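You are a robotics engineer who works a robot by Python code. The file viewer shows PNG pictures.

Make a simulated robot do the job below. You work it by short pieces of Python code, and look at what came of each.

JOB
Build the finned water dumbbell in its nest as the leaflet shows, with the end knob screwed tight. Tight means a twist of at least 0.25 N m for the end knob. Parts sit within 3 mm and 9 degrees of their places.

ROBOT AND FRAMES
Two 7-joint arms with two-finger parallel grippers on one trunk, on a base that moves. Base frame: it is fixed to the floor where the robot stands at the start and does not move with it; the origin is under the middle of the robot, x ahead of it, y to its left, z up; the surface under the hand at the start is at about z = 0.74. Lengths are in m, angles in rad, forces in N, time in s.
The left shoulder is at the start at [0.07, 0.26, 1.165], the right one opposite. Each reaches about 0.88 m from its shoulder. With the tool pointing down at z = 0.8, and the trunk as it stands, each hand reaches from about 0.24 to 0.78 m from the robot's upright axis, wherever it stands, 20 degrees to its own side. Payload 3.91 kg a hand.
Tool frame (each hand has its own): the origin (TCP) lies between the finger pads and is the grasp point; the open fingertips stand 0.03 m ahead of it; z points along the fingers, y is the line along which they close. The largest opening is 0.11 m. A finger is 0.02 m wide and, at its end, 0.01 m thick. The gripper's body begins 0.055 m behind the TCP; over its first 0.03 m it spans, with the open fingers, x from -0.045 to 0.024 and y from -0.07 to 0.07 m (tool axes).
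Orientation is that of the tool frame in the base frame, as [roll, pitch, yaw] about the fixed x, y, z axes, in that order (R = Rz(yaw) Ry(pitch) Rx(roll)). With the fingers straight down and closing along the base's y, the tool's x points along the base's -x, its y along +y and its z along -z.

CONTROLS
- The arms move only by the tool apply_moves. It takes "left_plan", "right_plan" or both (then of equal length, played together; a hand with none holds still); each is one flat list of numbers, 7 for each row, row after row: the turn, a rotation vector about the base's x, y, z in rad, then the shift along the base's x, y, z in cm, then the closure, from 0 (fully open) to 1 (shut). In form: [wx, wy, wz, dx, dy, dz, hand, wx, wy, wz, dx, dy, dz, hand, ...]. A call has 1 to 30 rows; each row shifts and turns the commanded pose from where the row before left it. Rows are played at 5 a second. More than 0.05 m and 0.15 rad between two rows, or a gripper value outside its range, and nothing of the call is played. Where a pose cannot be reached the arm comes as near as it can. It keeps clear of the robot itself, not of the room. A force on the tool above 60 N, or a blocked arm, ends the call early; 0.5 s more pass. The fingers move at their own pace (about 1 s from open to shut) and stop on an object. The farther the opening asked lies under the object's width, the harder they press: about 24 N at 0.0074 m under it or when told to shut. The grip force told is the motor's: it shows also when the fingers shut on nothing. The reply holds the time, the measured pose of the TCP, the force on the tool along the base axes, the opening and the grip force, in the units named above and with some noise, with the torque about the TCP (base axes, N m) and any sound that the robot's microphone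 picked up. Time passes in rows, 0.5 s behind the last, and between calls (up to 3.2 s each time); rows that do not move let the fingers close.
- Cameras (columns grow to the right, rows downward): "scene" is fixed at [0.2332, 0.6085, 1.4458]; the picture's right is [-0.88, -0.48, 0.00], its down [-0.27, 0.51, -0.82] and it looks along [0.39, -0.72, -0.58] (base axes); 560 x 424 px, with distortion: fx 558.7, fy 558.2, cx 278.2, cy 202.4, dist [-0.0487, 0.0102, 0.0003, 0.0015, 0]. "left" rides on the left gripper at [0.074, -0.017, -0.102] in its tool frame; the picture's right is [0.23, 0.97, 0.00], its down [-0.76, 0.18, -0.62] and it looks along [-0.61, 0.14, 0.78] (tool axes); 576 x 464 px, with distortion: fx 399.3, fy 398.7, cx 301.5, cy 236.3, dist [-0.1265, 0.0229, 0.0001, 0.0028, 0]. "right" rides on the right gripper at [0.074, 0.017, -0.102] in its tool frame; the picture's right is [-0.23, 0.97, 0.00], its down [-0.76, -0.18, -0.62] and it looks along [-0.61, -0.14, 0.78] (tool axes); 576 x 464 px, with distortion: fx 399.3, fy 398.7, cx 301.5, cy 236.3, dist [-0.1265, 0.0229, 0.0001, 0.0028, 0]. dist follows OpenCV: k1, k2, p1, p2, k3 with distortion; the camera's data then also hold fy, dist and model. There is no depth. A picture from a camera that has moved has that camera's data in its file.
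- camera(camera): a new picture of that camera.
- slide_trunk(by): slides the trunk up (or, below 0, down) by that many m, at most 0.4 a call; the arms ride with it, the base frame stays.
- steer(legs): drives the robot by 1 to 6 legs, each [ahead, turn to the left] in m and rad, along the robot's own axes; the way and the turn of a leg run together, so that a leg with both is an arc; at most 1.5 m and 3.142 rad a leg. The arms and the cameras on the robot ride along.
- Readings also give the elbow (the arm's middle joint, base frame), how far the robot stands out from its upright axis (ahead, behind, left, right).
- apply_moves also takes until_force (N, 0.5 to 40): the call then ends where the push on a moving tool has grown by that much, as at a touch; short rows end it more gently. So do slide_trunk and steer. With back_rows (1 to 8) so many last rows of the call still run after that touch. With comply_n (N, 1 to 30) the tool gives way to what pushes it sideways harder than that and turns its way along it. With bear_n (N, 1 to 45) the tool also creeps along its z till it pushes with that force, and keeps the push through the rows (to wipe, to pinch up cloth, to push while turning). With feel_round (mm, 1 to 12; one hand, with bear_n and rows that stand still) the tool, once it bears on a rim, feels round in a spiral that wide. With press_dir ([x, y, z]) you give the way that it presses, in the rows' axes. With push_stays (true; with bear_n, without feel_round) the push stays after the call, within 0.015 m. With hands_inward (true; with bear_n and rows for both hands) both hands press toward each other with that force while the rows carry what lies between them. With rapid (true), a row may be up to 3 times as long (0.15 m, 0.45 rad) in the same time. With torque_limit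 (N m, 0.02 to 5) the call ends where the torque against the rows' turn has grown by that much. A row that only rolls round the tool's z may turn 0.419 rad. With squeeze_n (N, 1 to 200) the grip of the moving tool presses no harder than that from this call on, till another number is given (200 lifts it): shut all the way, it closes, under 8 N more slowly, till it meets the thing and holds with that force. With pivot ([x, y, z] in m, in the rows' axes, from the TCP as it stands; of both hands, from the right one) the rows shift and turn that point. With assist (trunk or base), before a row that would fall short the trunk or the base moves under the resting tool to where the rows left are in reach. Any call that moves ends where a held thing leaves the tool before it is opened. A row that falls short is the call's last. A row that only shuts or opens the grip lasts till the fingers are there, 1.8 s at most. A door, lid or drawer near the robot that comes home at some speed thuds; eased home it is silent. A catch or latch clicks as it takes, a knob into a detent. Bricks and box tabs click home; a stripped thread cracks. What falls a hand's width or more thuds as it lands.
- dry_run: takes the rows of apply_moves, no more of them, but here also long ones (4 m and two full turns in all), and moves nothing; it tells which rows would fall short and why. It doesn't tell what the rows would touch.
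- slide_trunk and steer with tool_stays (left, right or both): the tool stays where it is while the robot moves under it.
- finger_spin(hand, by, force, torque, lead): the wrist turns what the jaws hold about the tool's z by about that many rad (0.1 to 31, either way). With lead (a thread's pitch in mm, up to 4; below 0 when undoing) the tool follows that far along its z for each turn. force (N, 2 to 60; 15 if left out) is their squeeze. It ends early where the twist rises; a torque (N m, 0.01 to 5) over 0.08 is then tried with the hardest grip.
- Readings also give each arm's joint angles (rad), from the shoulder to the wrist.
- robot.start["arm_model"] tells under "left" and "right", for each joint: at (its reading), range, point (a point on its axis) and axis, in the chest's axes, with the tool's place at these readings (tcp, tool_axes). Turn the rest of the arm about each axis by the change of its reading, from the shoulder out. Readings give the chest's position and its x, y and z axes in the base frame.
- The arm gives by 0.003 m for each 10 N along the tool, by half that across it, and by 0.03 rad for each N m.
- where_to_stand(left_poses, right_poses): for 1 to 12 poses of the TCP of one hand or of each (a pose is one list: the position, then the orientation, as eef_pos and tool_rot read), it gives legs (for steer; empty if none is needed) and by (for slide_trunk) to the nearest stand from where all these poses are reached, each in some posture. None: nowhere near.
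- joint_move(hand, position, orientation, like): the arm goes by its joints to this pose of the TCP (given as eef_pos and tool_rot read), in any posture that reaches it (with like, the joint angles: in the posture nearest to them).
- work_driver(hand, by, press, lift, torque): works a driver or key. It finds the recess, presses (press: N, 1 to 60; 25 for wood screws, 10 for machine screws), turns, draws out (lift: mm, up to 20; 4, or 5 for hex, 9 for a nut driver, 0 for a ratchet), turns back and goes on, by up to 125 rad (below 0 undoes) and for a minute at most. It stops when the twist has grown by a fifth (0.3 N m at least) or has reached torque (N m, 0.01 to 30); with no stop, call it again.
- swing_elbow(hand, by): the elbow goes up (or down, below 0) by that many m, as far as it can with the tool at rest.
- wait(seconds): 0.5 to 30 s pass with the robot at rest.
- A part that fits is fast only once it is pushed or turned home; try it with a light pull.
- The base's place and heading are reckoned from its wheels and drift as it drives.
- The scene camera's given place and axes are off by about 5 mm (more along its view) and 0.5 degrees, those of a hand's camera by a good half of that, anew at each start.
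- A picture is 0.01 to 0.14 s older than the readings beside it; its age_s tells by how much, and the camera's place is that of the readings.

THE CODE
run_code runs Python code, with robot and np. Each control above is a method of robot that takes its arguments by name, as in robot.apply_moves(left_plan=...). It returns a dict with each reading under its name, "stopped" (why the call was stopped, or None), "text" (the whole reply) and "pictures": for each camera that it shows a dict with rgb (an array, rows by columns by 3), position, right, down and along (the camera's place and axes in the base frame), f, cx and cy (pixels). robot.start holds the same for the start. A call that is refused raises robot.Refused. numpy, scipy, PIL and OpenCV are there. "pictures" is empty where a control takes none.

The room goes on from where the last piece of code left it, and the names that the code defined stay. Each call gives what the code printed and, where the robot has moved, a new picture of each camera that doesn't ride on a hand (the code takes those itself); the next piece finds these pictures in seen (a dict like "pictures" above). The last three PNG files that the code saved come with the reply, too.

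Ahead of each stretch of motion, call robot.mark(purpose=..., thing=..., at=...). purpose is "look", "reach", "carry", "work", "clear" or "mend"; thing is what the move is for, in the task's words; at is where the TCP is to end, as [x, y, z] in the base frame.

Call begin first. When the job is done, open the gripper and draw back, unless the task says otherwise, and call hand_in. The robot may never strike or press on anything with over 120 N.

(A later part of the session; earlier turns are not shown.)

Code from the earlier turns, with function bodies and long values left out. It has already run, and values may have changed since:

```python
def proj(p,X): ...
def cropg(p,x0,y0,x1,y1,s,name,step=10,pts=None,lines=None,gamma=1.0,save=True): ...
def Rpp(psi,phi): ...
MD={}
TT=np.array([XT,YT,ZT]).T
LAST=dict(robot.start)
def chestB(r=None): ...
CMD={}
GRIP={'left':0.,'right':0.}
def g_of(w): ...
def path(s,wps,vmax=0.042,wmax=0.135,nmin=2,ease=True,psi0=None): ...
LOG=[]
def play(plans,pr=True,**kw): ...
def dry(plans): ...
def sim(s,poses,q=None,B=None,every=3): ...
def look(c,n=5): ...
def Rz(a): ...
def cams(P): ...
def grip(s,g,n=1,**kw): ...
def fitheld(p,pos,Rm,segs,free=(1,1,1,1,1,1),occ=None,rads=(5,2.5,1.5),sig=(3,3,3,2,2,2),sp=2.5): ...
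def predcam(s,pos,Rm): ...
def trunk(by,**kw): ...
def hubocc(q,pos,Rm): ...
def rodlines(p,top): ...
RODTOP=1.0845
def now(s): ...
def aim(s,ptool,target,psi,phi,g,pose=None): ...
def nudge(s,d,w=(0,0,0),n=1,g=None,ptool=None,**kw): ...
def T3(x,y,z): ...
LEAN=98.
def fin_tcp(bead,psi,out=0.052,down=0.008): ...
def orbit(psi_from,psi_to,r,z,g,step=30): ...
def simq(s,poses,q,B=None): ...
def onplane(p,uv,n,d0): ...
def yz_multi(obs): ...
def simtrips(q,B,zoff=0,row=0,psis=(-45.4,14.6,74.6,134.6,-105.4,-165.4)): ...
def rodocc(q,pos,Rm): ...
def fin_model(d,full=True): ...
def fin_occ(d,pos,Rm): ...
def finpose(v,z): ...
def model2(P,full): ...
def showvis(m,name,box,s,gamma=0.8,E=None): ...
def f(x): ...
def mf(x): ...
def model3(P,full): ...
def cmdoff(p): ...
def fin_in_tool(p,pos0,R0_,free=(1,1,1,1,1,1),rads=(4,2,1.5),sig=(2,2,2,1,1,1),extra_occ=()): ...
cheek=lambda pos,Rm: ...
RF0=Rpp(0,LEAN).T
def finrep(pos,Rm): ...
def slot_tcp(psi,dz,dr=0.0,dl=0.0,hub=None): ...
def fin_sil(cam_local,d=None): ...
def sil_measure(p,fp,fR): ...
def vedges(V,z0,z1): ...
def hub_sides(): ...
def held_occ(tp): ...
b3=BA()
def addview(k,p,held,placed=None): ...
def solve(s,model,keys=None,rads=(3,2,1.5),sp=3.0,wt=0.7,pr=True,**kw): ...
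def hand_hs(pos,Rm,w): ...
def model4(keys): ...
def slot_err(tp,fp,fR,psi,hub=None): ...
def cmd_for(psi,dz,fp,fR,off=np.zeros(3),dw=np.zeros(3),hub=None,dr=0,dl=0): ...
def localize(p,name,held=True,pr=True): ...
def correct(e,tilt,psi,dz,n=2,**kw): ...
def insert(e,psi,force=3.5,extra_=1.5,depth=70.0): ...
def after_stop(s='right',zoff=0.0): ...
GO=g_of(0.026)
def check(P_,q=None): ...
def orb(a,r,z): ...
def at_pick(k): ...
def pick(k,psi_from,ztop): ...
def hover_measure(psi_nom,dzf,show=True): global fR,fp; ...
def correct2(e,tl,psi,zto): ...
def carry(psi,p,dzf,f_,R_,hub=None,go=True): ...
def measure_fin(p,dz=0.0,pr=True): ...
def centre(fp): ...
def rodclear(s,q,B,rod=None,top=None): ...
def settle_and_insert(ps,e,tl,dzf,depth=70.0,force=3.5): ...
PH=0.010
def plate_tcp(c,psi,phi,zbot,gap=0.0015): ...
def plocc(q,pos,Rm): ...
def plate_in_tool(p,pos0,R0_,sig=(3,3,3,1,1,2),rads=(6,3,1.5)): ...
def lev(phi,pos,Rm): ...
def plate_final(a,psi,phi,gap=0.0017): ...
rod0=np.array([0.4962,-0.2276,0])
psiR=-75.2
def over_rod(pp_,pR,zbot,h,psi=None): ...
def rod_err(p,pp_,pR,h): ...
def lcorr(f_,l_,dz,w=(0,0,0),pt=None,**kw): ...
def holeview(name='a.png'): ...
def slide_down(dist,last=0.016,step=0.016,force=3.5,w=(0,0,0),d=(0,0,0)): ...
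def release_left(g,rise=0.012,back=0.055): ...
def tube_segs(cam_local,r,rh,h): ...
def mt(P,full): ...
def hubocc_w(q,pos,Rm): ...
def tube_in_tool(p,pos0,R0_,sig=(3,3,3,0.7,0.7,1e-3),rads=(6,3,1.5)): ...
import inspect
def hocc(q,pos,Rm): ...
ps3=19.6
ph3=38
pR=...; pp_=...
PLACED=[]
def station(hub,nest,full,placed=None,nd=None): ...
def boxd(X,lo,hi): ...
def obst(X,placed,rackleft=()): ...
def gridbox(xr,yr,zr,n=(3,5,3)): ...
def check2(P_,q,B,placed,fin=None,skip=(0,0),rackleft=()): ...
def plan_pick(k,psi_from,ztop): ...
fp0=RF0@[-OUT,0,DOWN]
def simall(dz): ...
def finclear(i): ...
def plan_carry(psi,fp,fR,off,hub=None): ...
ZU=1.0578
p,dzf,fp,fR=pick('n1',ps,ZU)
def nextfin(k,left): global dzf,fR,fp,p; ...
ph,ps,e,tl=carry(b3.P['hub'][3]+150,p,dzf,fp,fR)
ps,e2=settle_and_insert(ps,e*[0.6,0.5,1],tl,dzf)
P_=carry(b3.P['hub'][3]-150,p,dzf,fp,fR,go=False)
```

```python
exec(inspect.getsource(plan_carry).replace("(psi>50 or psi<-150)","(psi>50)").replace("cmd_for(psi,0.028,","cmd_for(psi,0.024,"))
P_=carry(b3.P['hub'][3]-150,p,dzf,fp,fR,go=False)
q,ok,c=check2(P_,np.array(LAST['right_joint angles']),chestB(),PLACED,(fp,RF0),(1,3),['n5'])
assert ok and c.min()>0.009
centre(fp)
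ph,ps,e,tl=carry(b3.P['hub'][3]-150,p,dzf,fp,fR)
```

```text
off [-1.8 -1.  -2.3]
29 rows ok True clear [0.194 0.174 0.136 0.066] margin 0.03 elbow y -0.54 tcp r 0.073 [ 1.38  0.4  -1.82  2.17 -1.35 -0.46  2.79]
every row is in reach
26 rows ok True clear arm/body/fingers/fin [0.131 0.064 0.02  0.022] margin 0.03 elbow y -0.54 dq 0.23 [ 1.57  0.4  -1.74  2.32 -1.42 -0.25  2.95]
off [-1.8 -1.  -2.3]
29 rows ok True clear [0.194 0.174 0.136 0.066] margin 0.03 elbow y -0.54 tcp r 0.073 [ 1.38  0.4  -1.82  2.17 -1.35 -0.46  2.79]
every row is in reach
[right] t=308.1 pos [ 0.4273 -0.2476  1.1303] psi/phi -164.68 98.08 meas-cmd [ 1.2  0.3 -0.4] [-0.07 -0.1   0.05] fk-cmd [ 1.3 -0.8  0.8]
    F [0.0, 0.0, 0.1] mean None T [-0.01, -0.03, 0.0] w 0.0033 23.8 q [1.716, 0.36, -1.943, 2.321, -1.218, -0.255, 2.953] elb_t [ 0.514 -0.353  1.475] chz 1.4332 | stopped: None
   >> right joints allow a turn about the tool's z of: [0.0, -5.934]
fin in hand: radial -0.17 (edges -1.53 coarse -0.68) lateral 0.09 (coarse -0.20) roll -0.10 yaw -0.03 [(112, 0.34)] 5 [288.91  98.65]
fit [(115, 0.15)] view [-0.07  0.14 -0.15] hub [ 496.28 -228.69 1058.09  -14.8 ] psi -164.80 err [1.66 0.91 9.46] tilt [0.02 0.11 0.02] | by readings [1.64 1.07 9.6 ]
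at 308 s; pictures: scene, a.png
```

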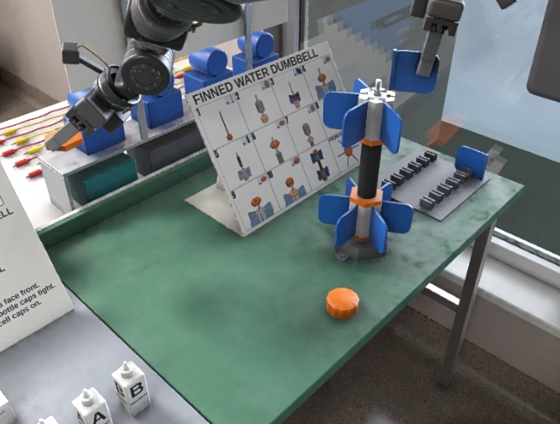

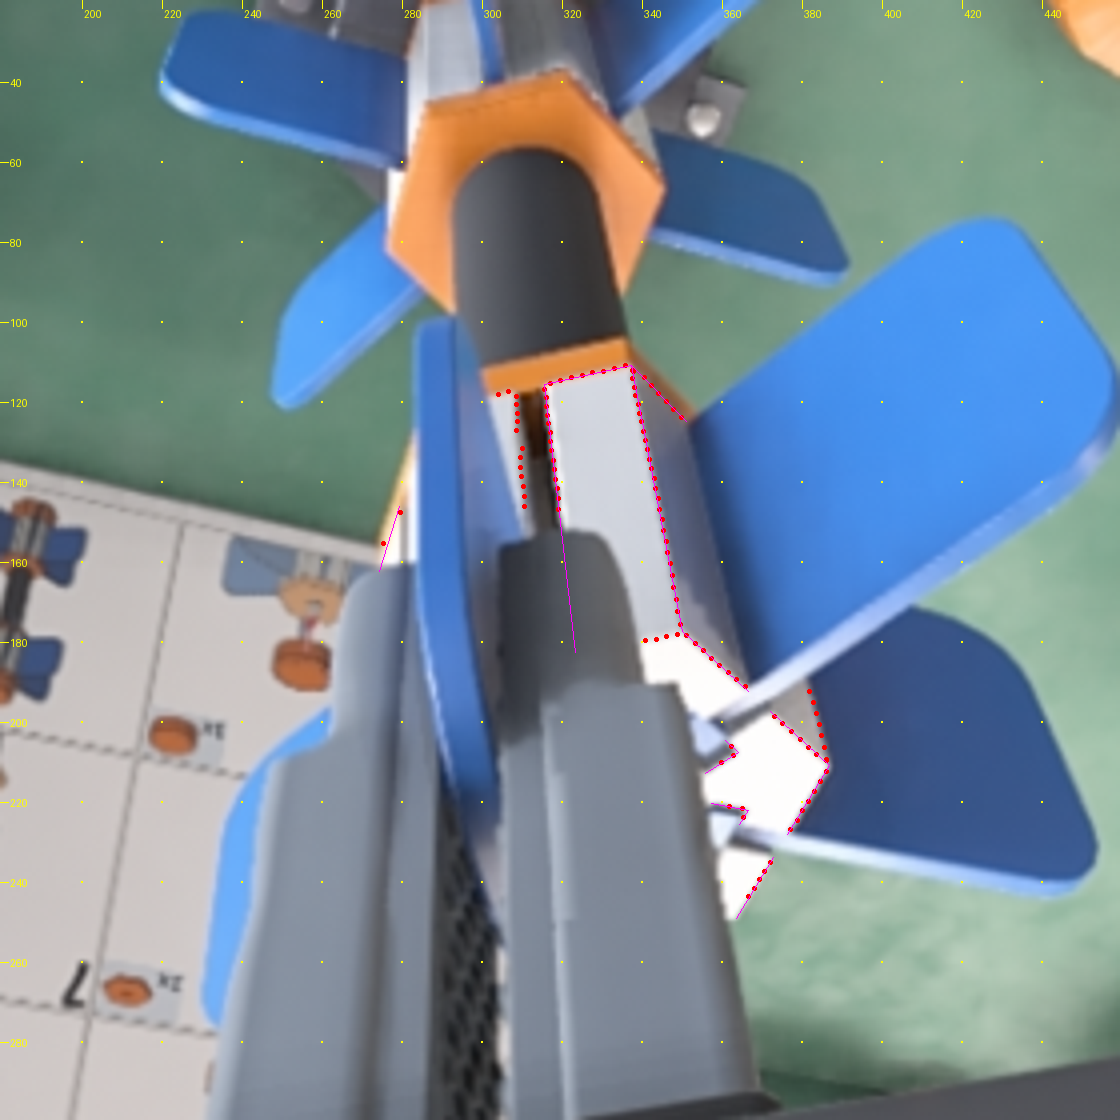

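```python
ps,e2=settle_and_insert(ps,e*[0.75,0.5,1],tl,dzf)
```

```text
fin in hand: radial -0.17 (edges -1.45 coarse -0.68) lateral 0.08 (coarse -0.20) roll -0.10 yaw -0.03 [(111, 0.41)] 5 [288.94  98.64]
fit [(103, 0.16)] view [ 0.01  0.1  -0.13] hub [ 496.26 -229.   1058.11  -14.7 ] psi -164.70 err [0.7  0.   4.24] tilt [ 0.03  0.1  -0.03] | by readings [0.74 0.09 4.37]
[right] t=313.8 pos [ 0.4281 -0.2458  1.0524] psi/phi -164.68 98.08 meas-cmd [0.4 1.2 3.9] [-0.07 -0.1   0.05] fk-cmd [0.8 0.7 4.3]
    F [0.6, -0.2, 0.7] mean None T [-0.01, -0.01, -0.06] w 0.0033 23.8 q [1.529, 0.346, -2.023, 2.18, -1.155, -0.428, 2.812] elb_t [ 0.517 -0.352  1.405] chz 1.4332 | stopped: stopped in row 20 (right hand): the force on the tool changed by as much as was asked; the commanded pose now lies on the row's line, as far along as the tool got
   >> right joints allow a turn about the tool's z of: [0.175, -5.76]
   >> stopped in row 20 (right hand): the force on the tool changed by as much as was asked; the commanded pose now lies on the row's line, as far along as the tool got
end [  0.29  -1.33 -68.96] sil (0.07953556236050457, 5, array([288.91,  99.19])) clear [0.198 0.179 0.138 0.067]
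at 314 s; pictures: scene, a.png
```

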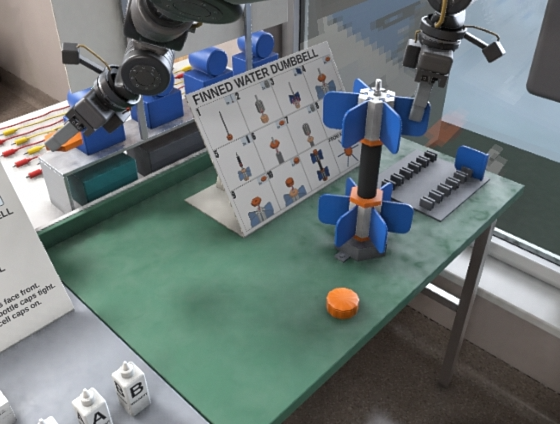

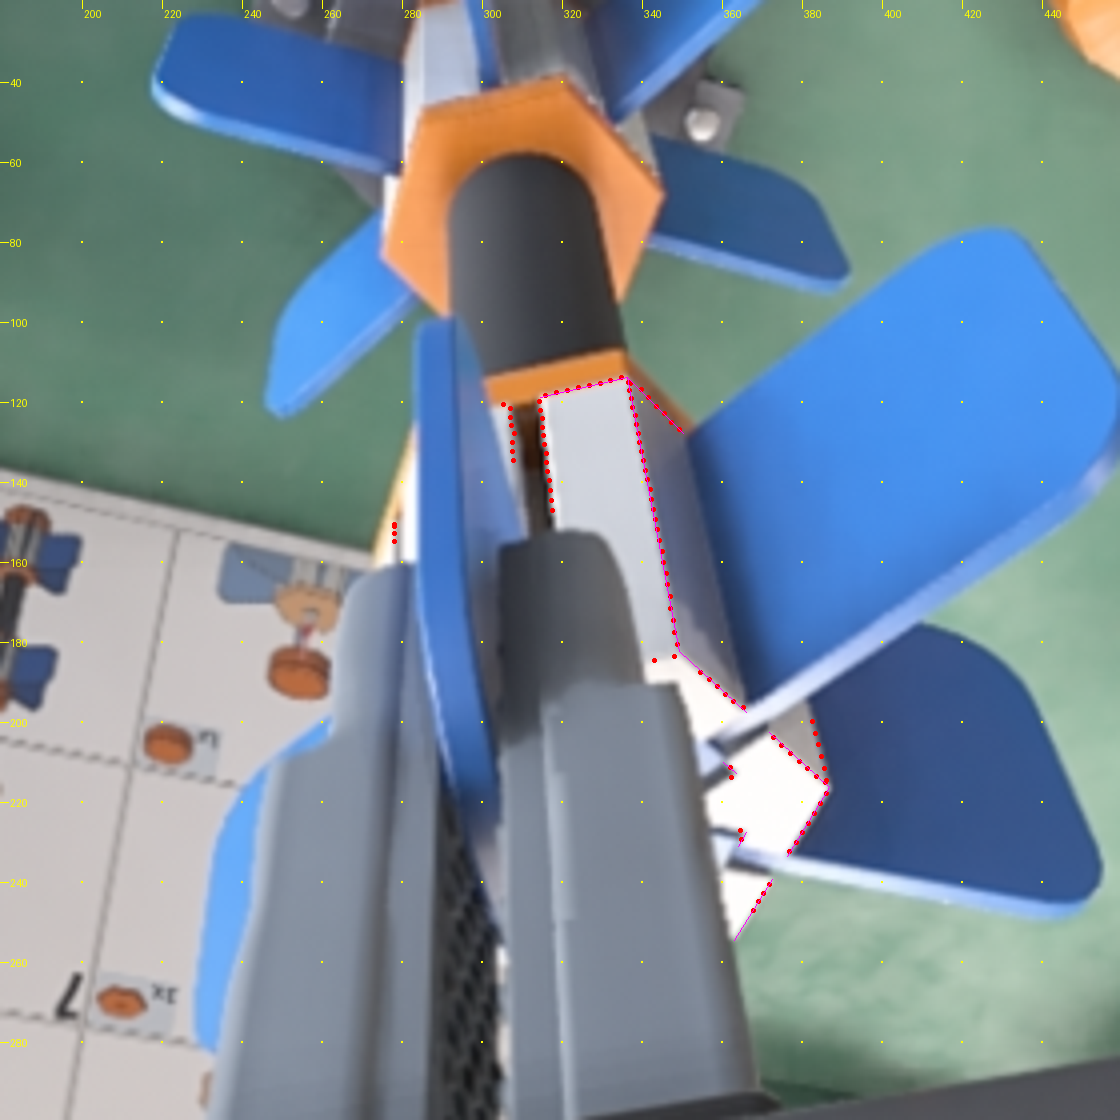

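```python
exec(inspect.getsource(plan_pick).replace("(psi_from>50 or psi_from<-150)","(psi_from>50)")) if False else None
nextfin('n5',[])
P_=carry(b3.P['hub'][3]-90,p,dzf,fp,fR,go=False)
check2(P_,np.array(LAST['right_joint angles']),chestB(),PLACED,(fp,RF0),(1,3),[])
```

```text
28 rows ok True clear arm/body/fingers/fin [0.059 0.04  0.027 9.   ] margin 0.11 elbow y -0.53 dq 0.20 [ 1.1   0.65 -2.33  0.99 -0.6   0.22 -0.99]
28 rows ok True clear [0.198 0.179 0.139 0.067] margin 0.11 elbow y -0.53 tcp r 0.071 [ 1.1   0.65 -2.33  0.99 -0.6   0.22 -0.99]
[right] t=320.3 pos [ 0.3832 -0.5802  0.8075] psi/phi -15.98 97.91 meas-cmd [0.7 0.8 0.9] [ 0.33 -0.19 -0.28] fk-cmd [1.4 1.4 1.3]
    F [0.2, 0.6, -0.5] mean None T [0.0, 0.0, 0.01] w 0.0263 0.1 q [1.059, 0.667, -2.196, 0.967, -0.681, 0.188, -1.072] elb_t [ 0.415 -0.464  1.263] chz 1.4332 | stopped: None
   >> right joints allow a turn about the tool's z of: [6.283, -2.094]
fin: bead top [-54.12   0.36   7.08] bead bottom centre [-51.83  -0.15 -62.13] tilt [-0.43  0.05  0.28]
fin in hand: radial -0.27 (edges 1.01 coarse -0.96) lateral -0.90 (coarse -1.00) roll -0.10 yaw 0.04 [(281, 0.33)] 5 [291.12  99.91]
off [-2.1 -1.3 -1. ]
22 rows ok True clear [0.21  0.206 0.129 0.067] margin 0.18 elbow y -0.53 tcp r 0.074 [ 1.44  0.55 -1.84  1.92 -1.15 -0.19  1.32]
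every row is in reach
19 rows ok True clear arm/body/fingers/fin [0.132 0.111 0.069 0.025] margin 0.18 elbow y -0.53 dq 0.21 [ 1.6   0.57 -1.77  2.05 -1.26 -0.04  1.45]
at 320 s; pictures: scene, a.png
```

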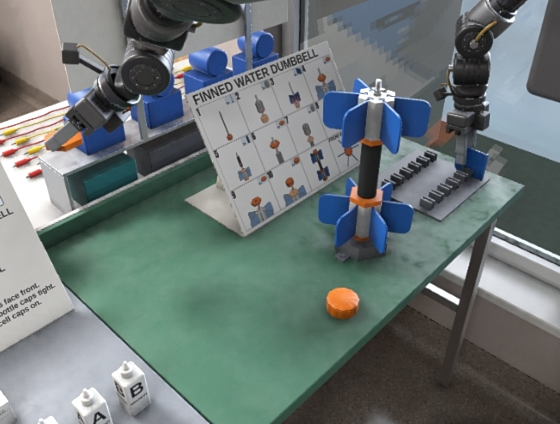

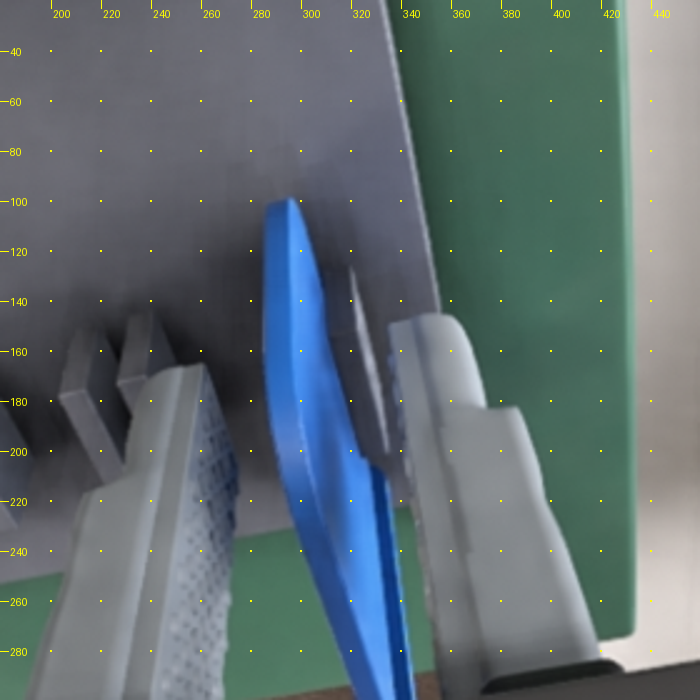

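```python
centre(fp)
ph,ps,e,tl=carry(b3.P['hub'][3]-90,p,dzf,fp,fR)
```

```text
off [-2.1 -1.3 -1. ]
22 rows ok True clear [0.21  0.206 0.129 0.067] margin 0.18 elbow y -0.53 tcp r 0.074 [ 1.44  0.55 -1.84  1.92 -1.15 -0.19  1.32]
every row is in reach
[right] t=325.0 pos [ 0.4781 -0.2992  1.1302] psi/phi -105.17 97.91 meas-cmd [ 1.9 -0.3 -0.6] [-0.14 -0.17 -0.47] fk-cmd [1.9 0.3 0.6]
    F [-0.3, -0.1, -0.2] mean None T [0.01, -0.04, 0.0] w 0.0034 23.7 q [1.648, 0.557, -1.838, 2.046, -1.201, -0.035, 1.468] elb_t [ 0.491 -0.426  1.449] chz 1.4332 | stopped: None
   >> right joints allow a turn about the tool's z of: [1.571, -4.538]
fin in hand: radial 0.15 (edges 0.22 coarse -0.12) lateral 0.04 (coarse -0.20) roll 0.03 yaw -0.03 [(111, 0.16)] 5 [288.52  99.57]
fit [(108, 0.15)] view [-0.11 -0.26 -0.3 ] hub [ 496.61 -228.17 1058.17  -15.45] psi -105.45 err [ 3.48  0.6  10.57] tilt [ 0.24 -0.12  0.31] | by readings [ 3.2   0.65 10.88]
at 325 s; pictures: scene, a.png
```

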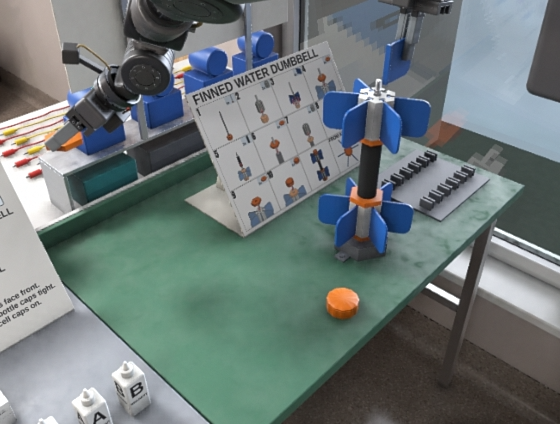

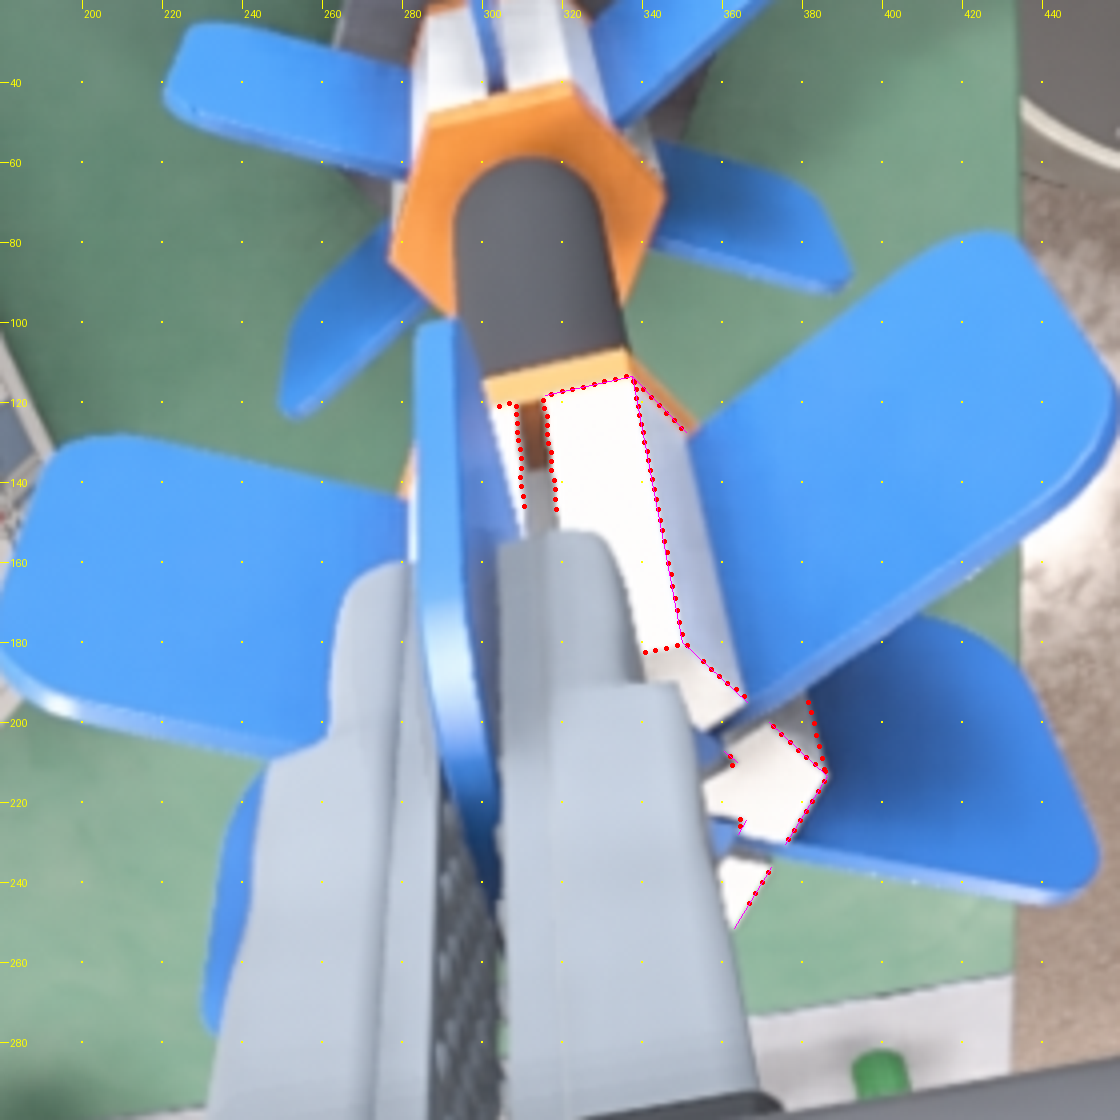

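```python
ps,e2=settle_and_insert(ps,e*[0.85,0.5,1],tl,dzf)
```

```text
fin in hand: radial 0.19 (edges 0.18 coarse -0.54) lateral 0.00 (coarse -0.20) roll 0.00 yaw 0.02 [(112, 0.22)] 5 [288.59  99.4 ]
fit [(85, 0.15)] view [-0.02  0.09 -0.08] hub [ 496.68 -228.47 1058.19  -15.49] psi -105.49 err [ 0.25 -1.87  3.78] tilt [ 0.21 -0.1   0.47] | by readings [ 0.33 -1.81  3.85]
fin in hand: radial 0.11 (edges 0.04 coarse -0.54) lateral 0.04 (coarse -0.20) roll 0.02 yaw -0.00 [(111, 0.16)] 5 [288.53  99.54]
fit [(96, 0.12)] view [0.07 0.08 0.11] hub [ 496.45 -228.72 1058.17  -15.59] psi -105.59 err [-0.27 -0.25  0.49] tilt [ 0.21 -0.14  0.52] | by readings [-0.17 -0.29  0.38]
[right] t=331.4 pos [ 0.4797 -0.2959  1.0513] psi/phi -105.05 97.91 meas-cmd [1.6 0.5 2.7] [-0.14 -0.17 -0.35] fk-cmd [0.6 0.5 3.1]
    F [0.4, -0.3, -0.3] mean None T [-0.01, -0.02, 0.0] w 0.0034 23.8 q [1.489, 0.525, -1.904, 1.927, -1.105, -0.171, 1.356] elb_t [ 0.494 -0.413  1.394] chz 1.4332 | stopped: stopped in row 19 (right hand): the force on the tool changed by as much as was asked; the commanded pose now lies on the row's line, as far along as the tool got
   >> right joints allow a turn about the tool's z of: [1.571, -4.363]
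   >> stopped in row 19 (right hand): the force on the tool changed by as much as was asked; the commanded pose now lies on the row's line, as far along as the tool got
end [ -0.26   0.75 -68.95] sil (0.315454038797366, 5, array([288.54,  99.61])) clear [0.211 0.207 0.13  0.066]
at 331 s; pictures: scene, a.png
```

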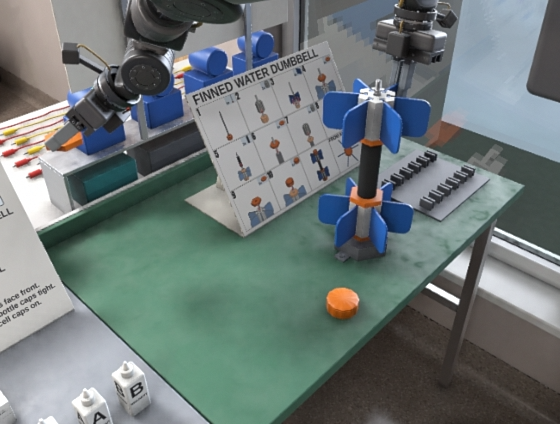

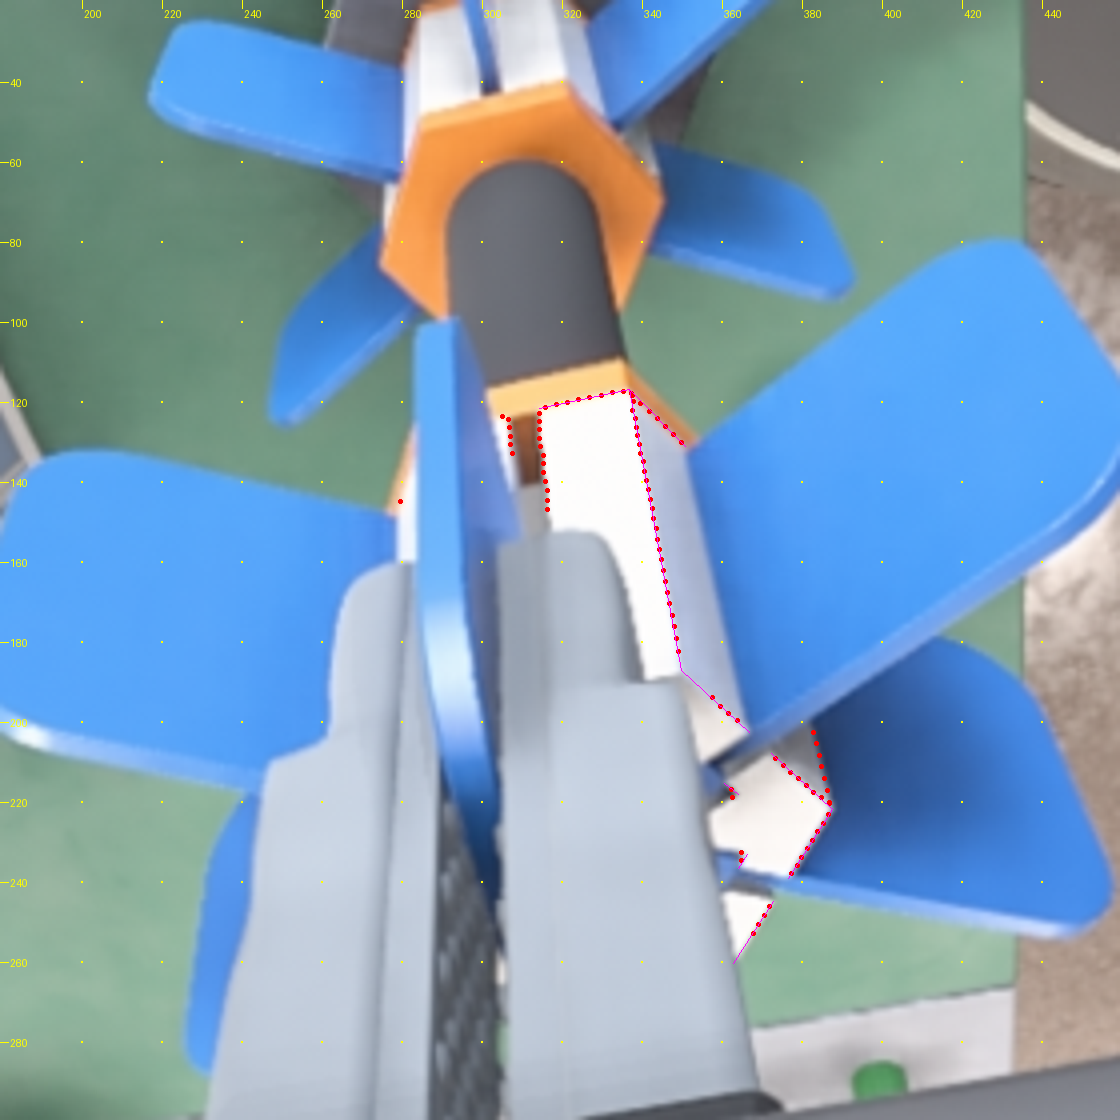

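```python
PLACED.append((ps,ZU))
pA=look('left'); a,Ra=plate_in_tool(pA,pp_,pR,sig=(3,3,3,1,1,2),rads=(4,2,1.2)); print(lev(ph3,a,Ra))
showvis(fitheld.b.M[0],'a.png',(180,90,400,310),4.5,E=fitheld.b.Es[0])
p0,R0r=CMD['right']; u=Rz(ps)@[1,0,0]
sv=(CMD['right'],GRIP['right']); CMD['right']=(p0+[0,0,0.04],R0r); GRIP['right']=GO
PR=[(p0+[0,0,0.015],R0r,GO),(p0+[0,0,0.04],R0r,GO)]+path('right',[(p0+[0,0,0.065]+0.02*u,ps,LEAN,GO),(orb(ps,0.27,1.19),ps,113,g_of(0.09))],vmax=0.04)
CMD['right'],GRIP['right']=sv
sim('right',PR,every=1)
qc=predcam('right',PR[-1][0],PR[-1][1]); print('stud in right cam',proj(qc,rod0+[0,0,RODTOP]),proj(qc,rod0+[0,0,1.058]))
for psi_ in (psiR,psiR+60):
    pO,RO=over_rod(pp_,pR,RODTOP+0.018,PH,psi_); pl=CMD['left'][0]
    PL=path('left',[(pl+0.25*(pO-pl)*[1,1,0]+[0,0,0.055],ps3+0.2*(psi_-ps3),ph3,1),(pO+0.25*(pl-pO)*[1,1,0]+[0,0,0.004],ps3+0.85*(psi_-ps3),ph3,1),(pO,psi_,ph3,1)])
    sim('left',PL+[(pO-[0,0,0.044],RO,1)],every=2)
```

```text
views: [(250, 0.32)]
(array([ 16.46,  -0.24, -17.36]), array([1.9 , 0.54, 0.6 ]))
0 True [ 0.539 -0.163  1.066] [ 1.52  0.53 -1.89  1.95 -1.12 -0.14  1.37] elb [ 0.49 -0.42  1.41] j5 [ 0.55 -0.2   1.33] clr 0.076
1 True [ 0.539 -0.163  1.091] [ 1.57  0.54 -1.87  1.99 -1.15 -0.1   1.41] elb [ 0.49 -0.42  1.42] j5 [ 0.55 -0.2   1.36] clr 0.095
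2 True [ 0.538 -0.173  1.106] [ 1.6   0.57 -1.86  2.02 -1.17 -0.08  1.42] elb [ 0.49 -0.43  1.43] j5 [ 0.54 -0.21  1.37] clr 0.113
3 True [ 0.538 -0.199  1.129] [ 1.65  0.65 -1.85  2.06 -1.19 -0.03  1.4 ] elb [ 0.47 -0.46  1.45] j5 [ 0.54 -0.24  1.39] clr 0.148
4 True [ 0.538 -0.229  1.149] [ 1.69  0.75 -1.84  2.08 -1.2   0.03  1.33] elb [ 0.45 -0.49  1.46] j5 [ 0.54 -0.27  1.41] clr 0.183
5 True [ 0.537 -0.26   1.166] [ 1.73  0.86 -1.83  2.09 -1.2   0.09  1.23] elb [ 0.42 -0.52  1.47] j5 [ 0.53 -0.31  1.43] clr 0.220
6 True [ 0.537 -0.293  1.178] [ 1.75  0.97 -1.83  2.07 -1.19  0.16  1.11] elb [ 0.39 -0.55  1.47] j5 [ 0.52 -0.36  1.44] clr 0.256
7 True [ 0.536 -0.328  1.187] [ 1.77  1.08 -1.83  2.02 -1.18  0.24  0.97] elb [ 0.36 -0.57  1.47] j5 [ 0.52 -0.4   1.44] clr 0.292
8 True [ 0.536 -0.351  1.189] [ 1.77  1.14 -1.83  1.97 -1.18  0.3   0.88] elb [ 0.34 -0.58  1.46] j5 [ 0.52 -0.43  1.44] clr 0.315
9 True [ 0.535 -0.361  1.19 ] [ 1.77  1.17 -1.83  1.94 -1.18  0.33  0.83] elb [ 0.33 -0.59  1.46] j5 [ 0.52 -0.45  1.44] clr 0.326
stud in right cam [349.8379 264.7033] [345.9714 242.3955]
0 True [0.852 0.282 1.036] [ 1.38  0.13 -2.17  0.81 -0.79 -0.63 -0.23] elb [0.52 0.3  1.34] j5 [0.7  0.2  1.23] clr 0.285
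2 True [0.802 0.226 1.071] [ 1.51  0.21 -2.17  1.28 -0.87 -0.8  -0.12] elb [0.53 0.33 1.39] j5 [0.65 0.17 1.26] clr 0.250
4 True [0.753 0.171 1.095] [ 1.6   0.25 -2.21  1.6  -0.8  -0.89 -0.17] elb [0.53 0.34 1.43] j5 [0.6  0.16 1.29] clr 0.220
6 True [0.715 0.129 1.112] [ 1.68  0.27 -2.3   1.8  -0.54 -0.91 -0.41] elb [0.53 0.35 1.45] j5 [0.57 0.18 1.3 ] clr 0.223
8 True [0.68  0.09  1.125] [ 1.74  0.28 -2.4   1.91 -0.23 -0.85 -0.73] elb [0.52 0.35 1.47] j5 [0.55 0.19 1.31] clr 0.205
10 True [0.639 0.044 1.133] [ 1.76  0.26 -2.43  1.98 -0.01 -0.76 -1.01] elb [0.52 0.35 1.48] j5 [0.53 0.19 1.31] clr 0.178
12 True [ 0.584 -0.017  1.134] [ 1.74  0.17 -2.41  2.03  0.05 -0.73 -1.15] elb [0.53 0.31 1.47] j5 [0.51 0.16 1.3 ] clr 0.135
14 True [ 0.538 -0.068  1.131] [ 1.72  0.05 -2.37  2.04  0.04 -0.75 -1.16] elb [0.53 0.27 1.47] j5 [0.49 0.11 1.3 ] clr 0.106
16 True [ 0.53  -0.077  1.086] [ 1.6   0.03 -2.41  1.96  0.13 -0.74 -1.28] elb [0.53 0.26 1.42] j5 [0.48 0.11 1.25] clr 0.074
0 True [0.853 0.282 1.036] [ 1.37  0.11 -2.15  0.76 -0.81 -0.62 -0.22] elb [0.52 0.29 1.34] j5 [0.7  0.19 1.23] clr 0.282
2 True [0.805 0.228 1.069] [ 1.46  0.15 -2.08  1.13 -1.04 -0.8  -0.01] elb [0.53 0.3  1.37] j5 [0.67 0.15 1.26] clr 0.242
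4 True [0.755 0.171 1.093] [ 1.48  0.12 -2.    1.36 -1.29 -0.9   0.21] elb [0.53 0.29 1.39] j5 [0.62 0.1  1.29] clr 0.185
6 True [0.704 0.114 1.114] [ 1.55  0.01 -2.05  1.57 -1.46 -0.87  0.48] elb [0.53 0.25 1.41] j5 [0.56 0.04 1.3 ] clr 0.149
8 True [0.652 0.056 1.129] [ 1.68 -0.19 -2.2   1.74 -1.46 -0.76  0.73] elb [0.52 0.18 1.45] j5 [ 0.49 -0.01  1.31] clr 0.134
10 False [ 0.599 -0.004  1.134] [ 1.75 -0.4  -2.26  1.81 -1.47 -0.67  0.9 ] elb [0.49 0.1  1.47] j5 [ 0.42 -0.05  1.31] clr 0.099
11 False [ 0.573 -0.033  1.134] [ 1.73 -0.4  -2.19  1.82 -1.47 -0.69  0.84] elb [0.49 0.1  1.47] j5 [ 0.42 -0.06  1.32] clr 0.093
12 False [ 0.547 -0.063  1.133] [ 1.71 -0.4  -2.12  1.81 -1.47 -0.7   0.78] elb [0.49 0.1  1.46] j5 [ 0.41 -0.07  1.33] clr 0.090
13 False [ 0.53  -0.082  1.131] [ 1.68 -0.4  -2.08  1.8  -1.47 -0.72  0.73] elb [0.49 0.1  1.45] j5 [ 0.4  -0.08  1.33] clr 0.089
14 False [ 0.522 -0.091  1.13 ] [ 1.66 -0.4  -2.06  1.79 -1.47 -0.73  0.71] elb [0.49 0.1  1.45] j5 [ 0.4  -0.08  1.33] clr 0.088
15 False [ 0.522 -0.091  1.086] [ 1.49 -0.4  -2.1   1.67 -1.47 -0.87  0.64] elb [0.49 0.1  1.39] j5 [ 0.41 -0.09  1.28] clr 0.046
at 331 s; pictures: a.png
```

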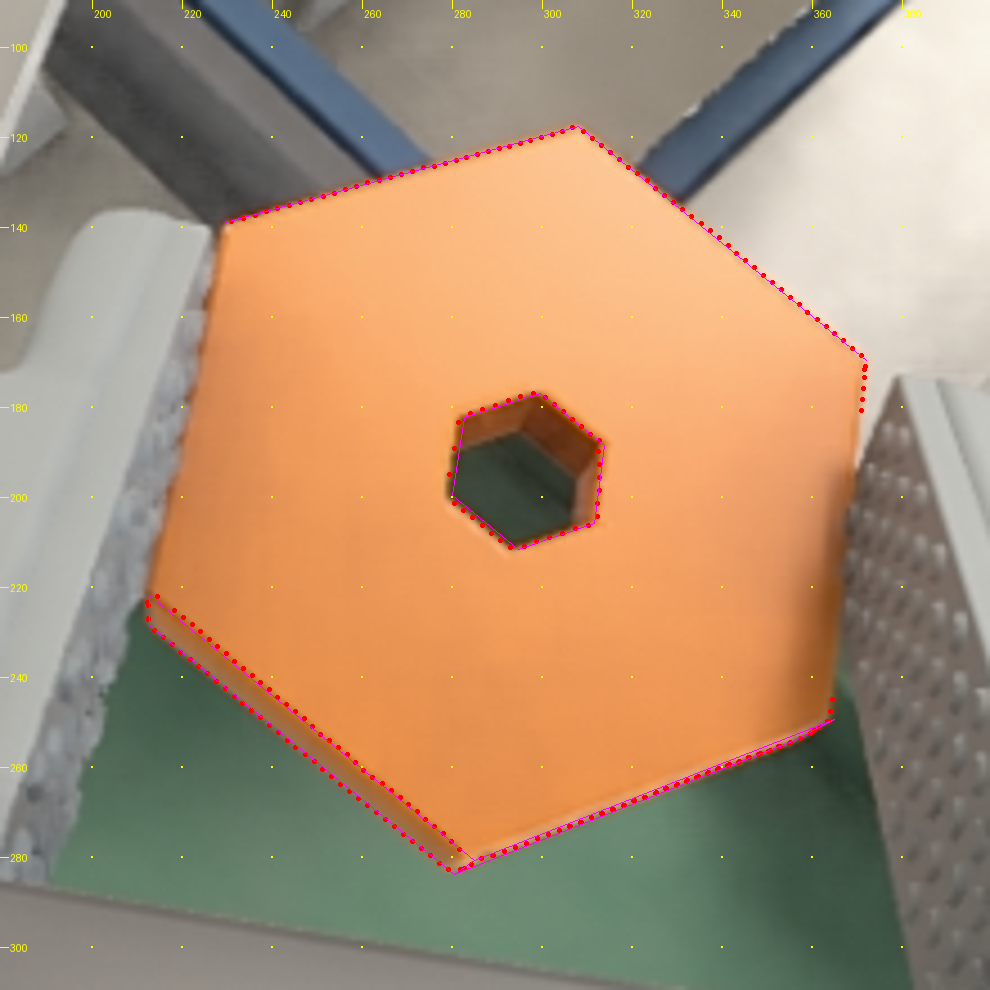

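```python
pR=Rpp(0,38.09).T@Rz(0.05)
sv=(CMD['right'],GRIP['right']); CMD['right']=(p0+[0,0,0.04],R0r); GRIP['right']=GO
PR=[(p0+[0,0,0.015],R0r,GO),(p0+[0,0,0.04],R0r,GO)]+path('right',[(p0+[0,0,0.065]+0.02*u,ps+3,LEAN,GO),(orb(-78,0.255,1.17),-74,110,g_of(0.09))],vmax=0.04)
CMD['right'],GRIP['right']=sv
sim('right',PR,every=1)
qc=predcam('right',PR[-1][0],PR[-1][1]); print('stud in right cam',proj(qc,rod0+[0,0,RODTOP]),proj(qc,rod0+[0,0,1.058]))
check2(PR,np.array(LAST['right_joint angles']),chestB(),PLACED,None,(2,0),[])
pO,RO=over_rod(pp_,pR,RODTOP+0.018,PH); pl=CMD['left'][0]
pO=pO+np.array([0.0008,0.0010,0])
PL=path('left',[(pl+0.25*(pO-pl)*[1,1,0]+[0,0,0.055],ps3+0.2*(psiR-ps3),ph3,1),(pO+0.25*(pl-pO)*[1,1,0]+[0,0,0.004],ps3+0.85*(psiR-ps3),ph3,1),(pO,psiR,ph3,1)])
PL+=[(pO-[0,0,z],RO,1) for z in (0.006,0.011)]
print([int(1000*obst(p_+(pp_+gridbox((-0.03,0.03),(-0.03,0.03),(-0.01,0))@pR.T)@R_.T,PLACED).min()) for p_,R_,_ in PL])
dry({'left':PL,'right':PR})
```

```text
0 True [ 0.539 -0.163  1.066] [ 1.52  0.53 -1.89  1.95 -1.12 -0.14  1.37] elb [ 0.49 -0.42  1.41] j5 [ 0.55 -0.2   1.33] clr 0.076
1 True [ 0.539 -0.163  1.091] [ 1.57  0.54 -1.87  1.99 -1.15 -0.1   1.41] elb [ 0.49 -0.42  1.42] j5 [ 0.55 -0.2   1.36] clr 0.095
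2 True [ 0.537 -0.173  1.106] [ 1.6   0.57 -1.86  2.02 -1.17 -0.08  1.4 ] elb [ 0.49 -0.43  1.43] j5 [ 0.54 -0.21  1.37] clr 0.112
3 True [ 0.544 -0.199  1.127] [ 1.65  0.64 -1.86  2.03 -1.19 -0.01  1.28] elb [ 0.47 -0.45  1.45] j5 [ 0.55 -0.24  1.39] clr 0.146
4 True [ 0.558 -0.226  1.144] [ 1.69  0.71 -1.86  1.98 -1.19  0.08  1.1 ] elb [ 0.46 -0.47  1.46] j5 [ 0.56 -0.27  1.41] clr 0.179
5 True [ 0.578 -0.252  1.156] [ 1.72  0.75 -1.87  1.87 -1.2   0.18  0.87] elb [ 0.45 -0.49  1.47] j5 [ 0.58 -0.3   1.42] clr 0.210
6 True [ 0.601 -0.276  1.164] [ 1.74  0.76 -1.89  1.73 -1.2   0.29  0.63] elb [ 0.44 -0.49  1.47] j5 [ 0.61 -0.33  1.43] clr 0.241
7 True [ 0.627 -0.299  1.169] [ 1.75  0.73 -1.93  1.53 -1.22  0.43  0.37] elb [ 0.45 -0.48  1.48] j5 [ 0.64 -0.35  1.43] clr 0.271
8 True [ 0.645 -0.312  1.17 ] [ 1.76  0.68 -1.98  1.37 -1.24  0.53  0.19] elb [ 0.46 -0.47  1.48] j5 [ 0.66 -0.36  1.43] clr 0.290
9 True [ 0.654 -0.319  1.17 ] [ 1.76  0.65 -2.02  1.29 -1.25  0.58  0.11] elb [ 0.47 -0.46  1.48] j5 [ 0.67 -0.36  1.42] clr 0.299
stud in right cam [335.8456 293.9645] [332.4252 270.04  ]
10 rows ok True clear arm/body/fingers/fin [0.073 0.051 0.017 9.   ] margin 0.21 elbow y -0.49 dq 0.26 [ 1.76  0.65 -2.02  1.29 -1.25  0.58  0.11]
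[189, 168, 155, 137, 127, 131, 144, 147, 126, 101, 72, 49, 48, 22, 18, 18, 12, 7]
18 rows: every row is in reach
at 331 s; pictures: scene
```

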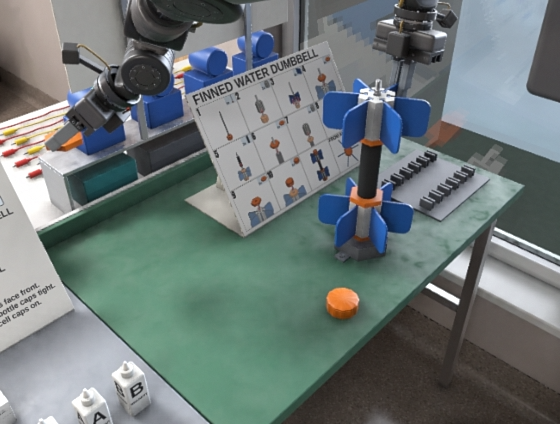

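```python
sv=(CMD['right'],GRIP['right']); CMD['right']=(p0+[0,0,0.04],R0r); GRIP['right']=GO
PR=[(p0+[0,0,0.015],R0r,GO),(p0+[0,0,0.04],R0r,GO)]+path('right',[(p0+[0,0,0.068]+0.02*u,ps+3,LEAN,GO),(orb(-78,0.255,1.195),-75,112,g_of(0.09))],vmax=0.04)
CMD['right'],GRIP['right']=sv
q,ok,c=check2(PR,np.array(LAST['right_joint angles']),chestB(),PLACED,None,(2,0),[]); assert ok
robot.mark(purpose='clear',thing='fin',at=[float(v) for v in PR[-1][0]])
play({'right':[(p0,R0r,GO)]},pr=False)
robot.mark(purpose='carry',thing='plate',at=[float(v) for v in pO-[0,0,RODTOP+0.018-1.0584]])
r=play({'left':PL,'right':PR})
p=holeview()
pr_=look('right'); cropg(pr_,200,130,460,330,4,'b.png',step=20)
cropg(p,0,0,576,464,1.7,'c.png',step=0)
```

```text
10 rows ok True clear arm/body/fingers/fin [0.073 0.051 0.018 9.   ] margin 0.17 elbow y -0.49 dq 0.27 [ 1.8   0.66 -2.01  1.27 -1.29  0.64  0.1 ]
[left] t=336.3 pos [ 0.4943 -0.2115  1.1228] psi/phi -75.38 38.15 meas-cmd [ 1.5 -0.9  3.4] [ 0.11 -0.18 -0.13] fk-cmd [-0.2 -0.6  3.2]
    F [-0.9, -0.1, -0.2] mean None T [-0.01, -0.02, 0.02] w 0.0569 24.2 q [1.555, 0.152, -2.161, 2.028, -0.134, -0.75, -1.293] elb_t [0.529 0.301 1.41 ] chz 1.4325 | stopped: None
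[right] t=336.3 pos [ 0.5496 -0.4766  1.1967] psi/phi -75.48 112.00 meas-cmd [0.4 0.4 1.7] [ 0.05 -0.18 -0.48] fk-cmd [-0.4  1.4  1.9]
    F [0.3, 1.0, 0.9] mean None T [0.0, 0.01, -0.01] w 0.0904 0.1 q [1.831, 0.654, -2.075, 1.299, -1.232, 0.67, 0.141] elb_t [ 0.462 -0.456  1.501] chz 1.4325 | stopped: None
   >> left joints allow a turn about the tool's z of: [1.92, -4.712]
   >> right joints allow a turn about the tool's z of: [2.967, -3.316]
(array([ 1.14,  0.37, 10.4 ]), array([ 0.04, -0.15, -0.18]))
stud centre if aligned [288.5258 209.105 ] px per mm fwd [ 0.3354 -2.1688] left [-2.2607 -0.4208]
at 336 s; pictures: scene, a.png, b.png, c.png
```

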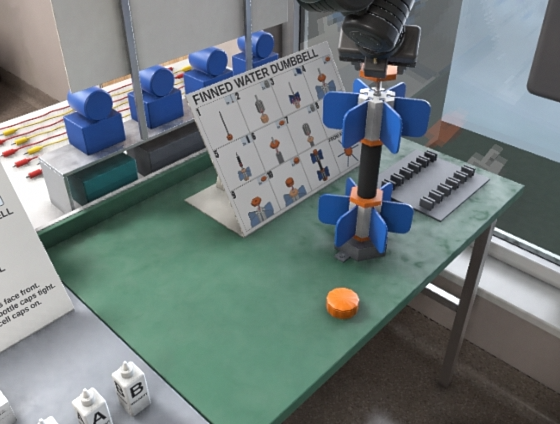

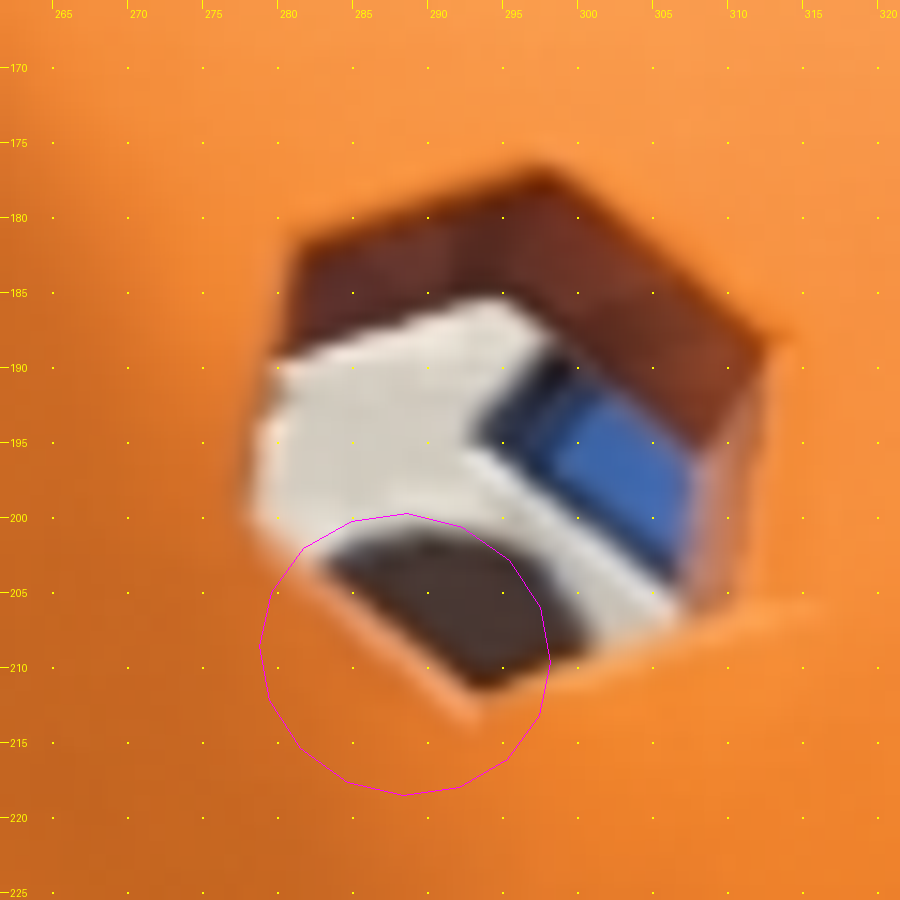

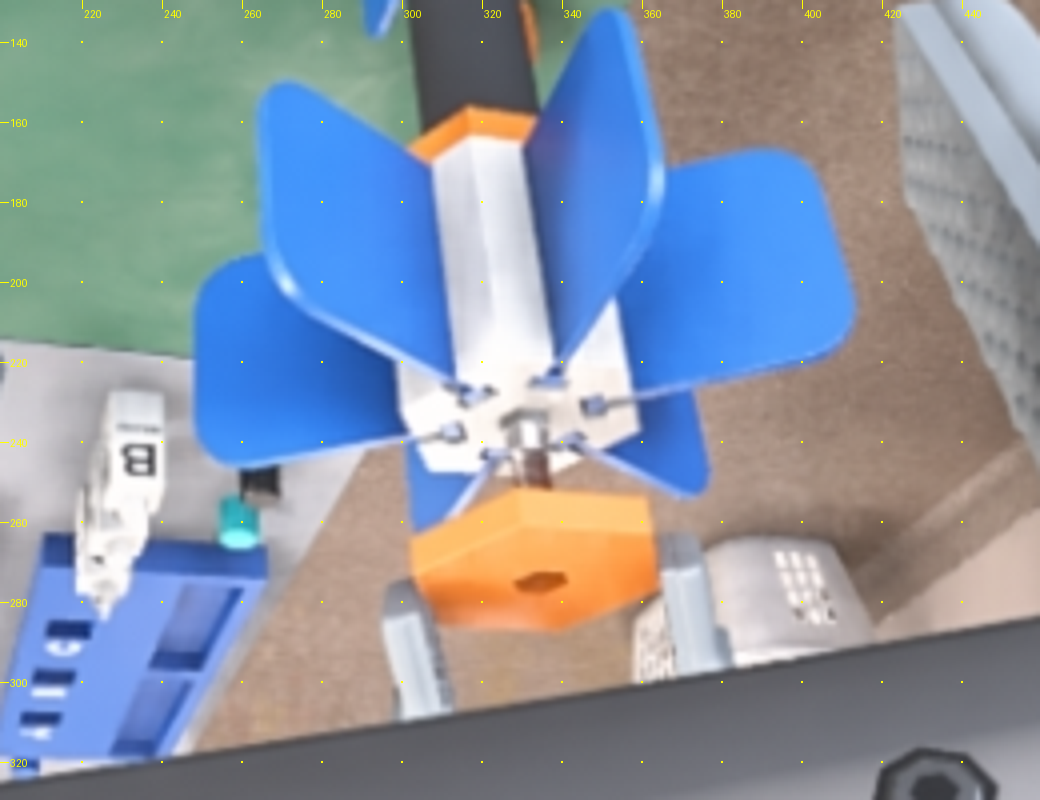

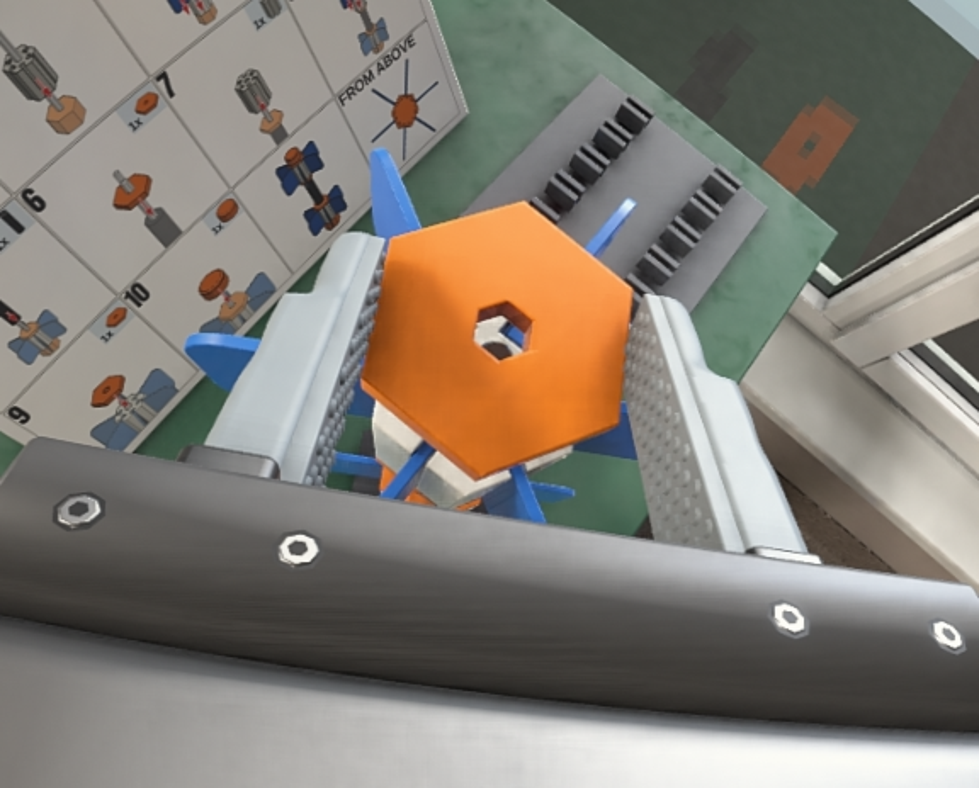

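```python
lcorr(-0.5,-0.5,-7)
p=holeview()
```

```text
[left] t=337.7 pos [ 0.491  -0.2128  1.1135] psi/phi -75.38 38.15 meas-cmd [-1.1 -2.5  1.1] [ 0.11 -0.18 -0.13] fk-cmd [-0.2 -1.1  1.2]
    F [-0.2, -0.6, 0.0] mean None T [-0.01, 0.02, -0.01] w 0.0569 23.7 q [1.529, 0.152, -2.168, 2.014, -0.11, -0.756, -1.325] elb_t [0.534 0.303 1.4  ] chz 1.4325 | stopped: None
   >> left joints allow a turn about the tool's z of: [1.92, -5.061]
(array([-0.54, -0.37,  0.92]), array([-0.  , -0.19, -0.15]))
stud centre if aligned [291.8721 202.5475] px per mm fwd [ 0.35   -2.2765] left [-2.3836 -0.45  ]
at 338 s; pictures: scene, a.png
```

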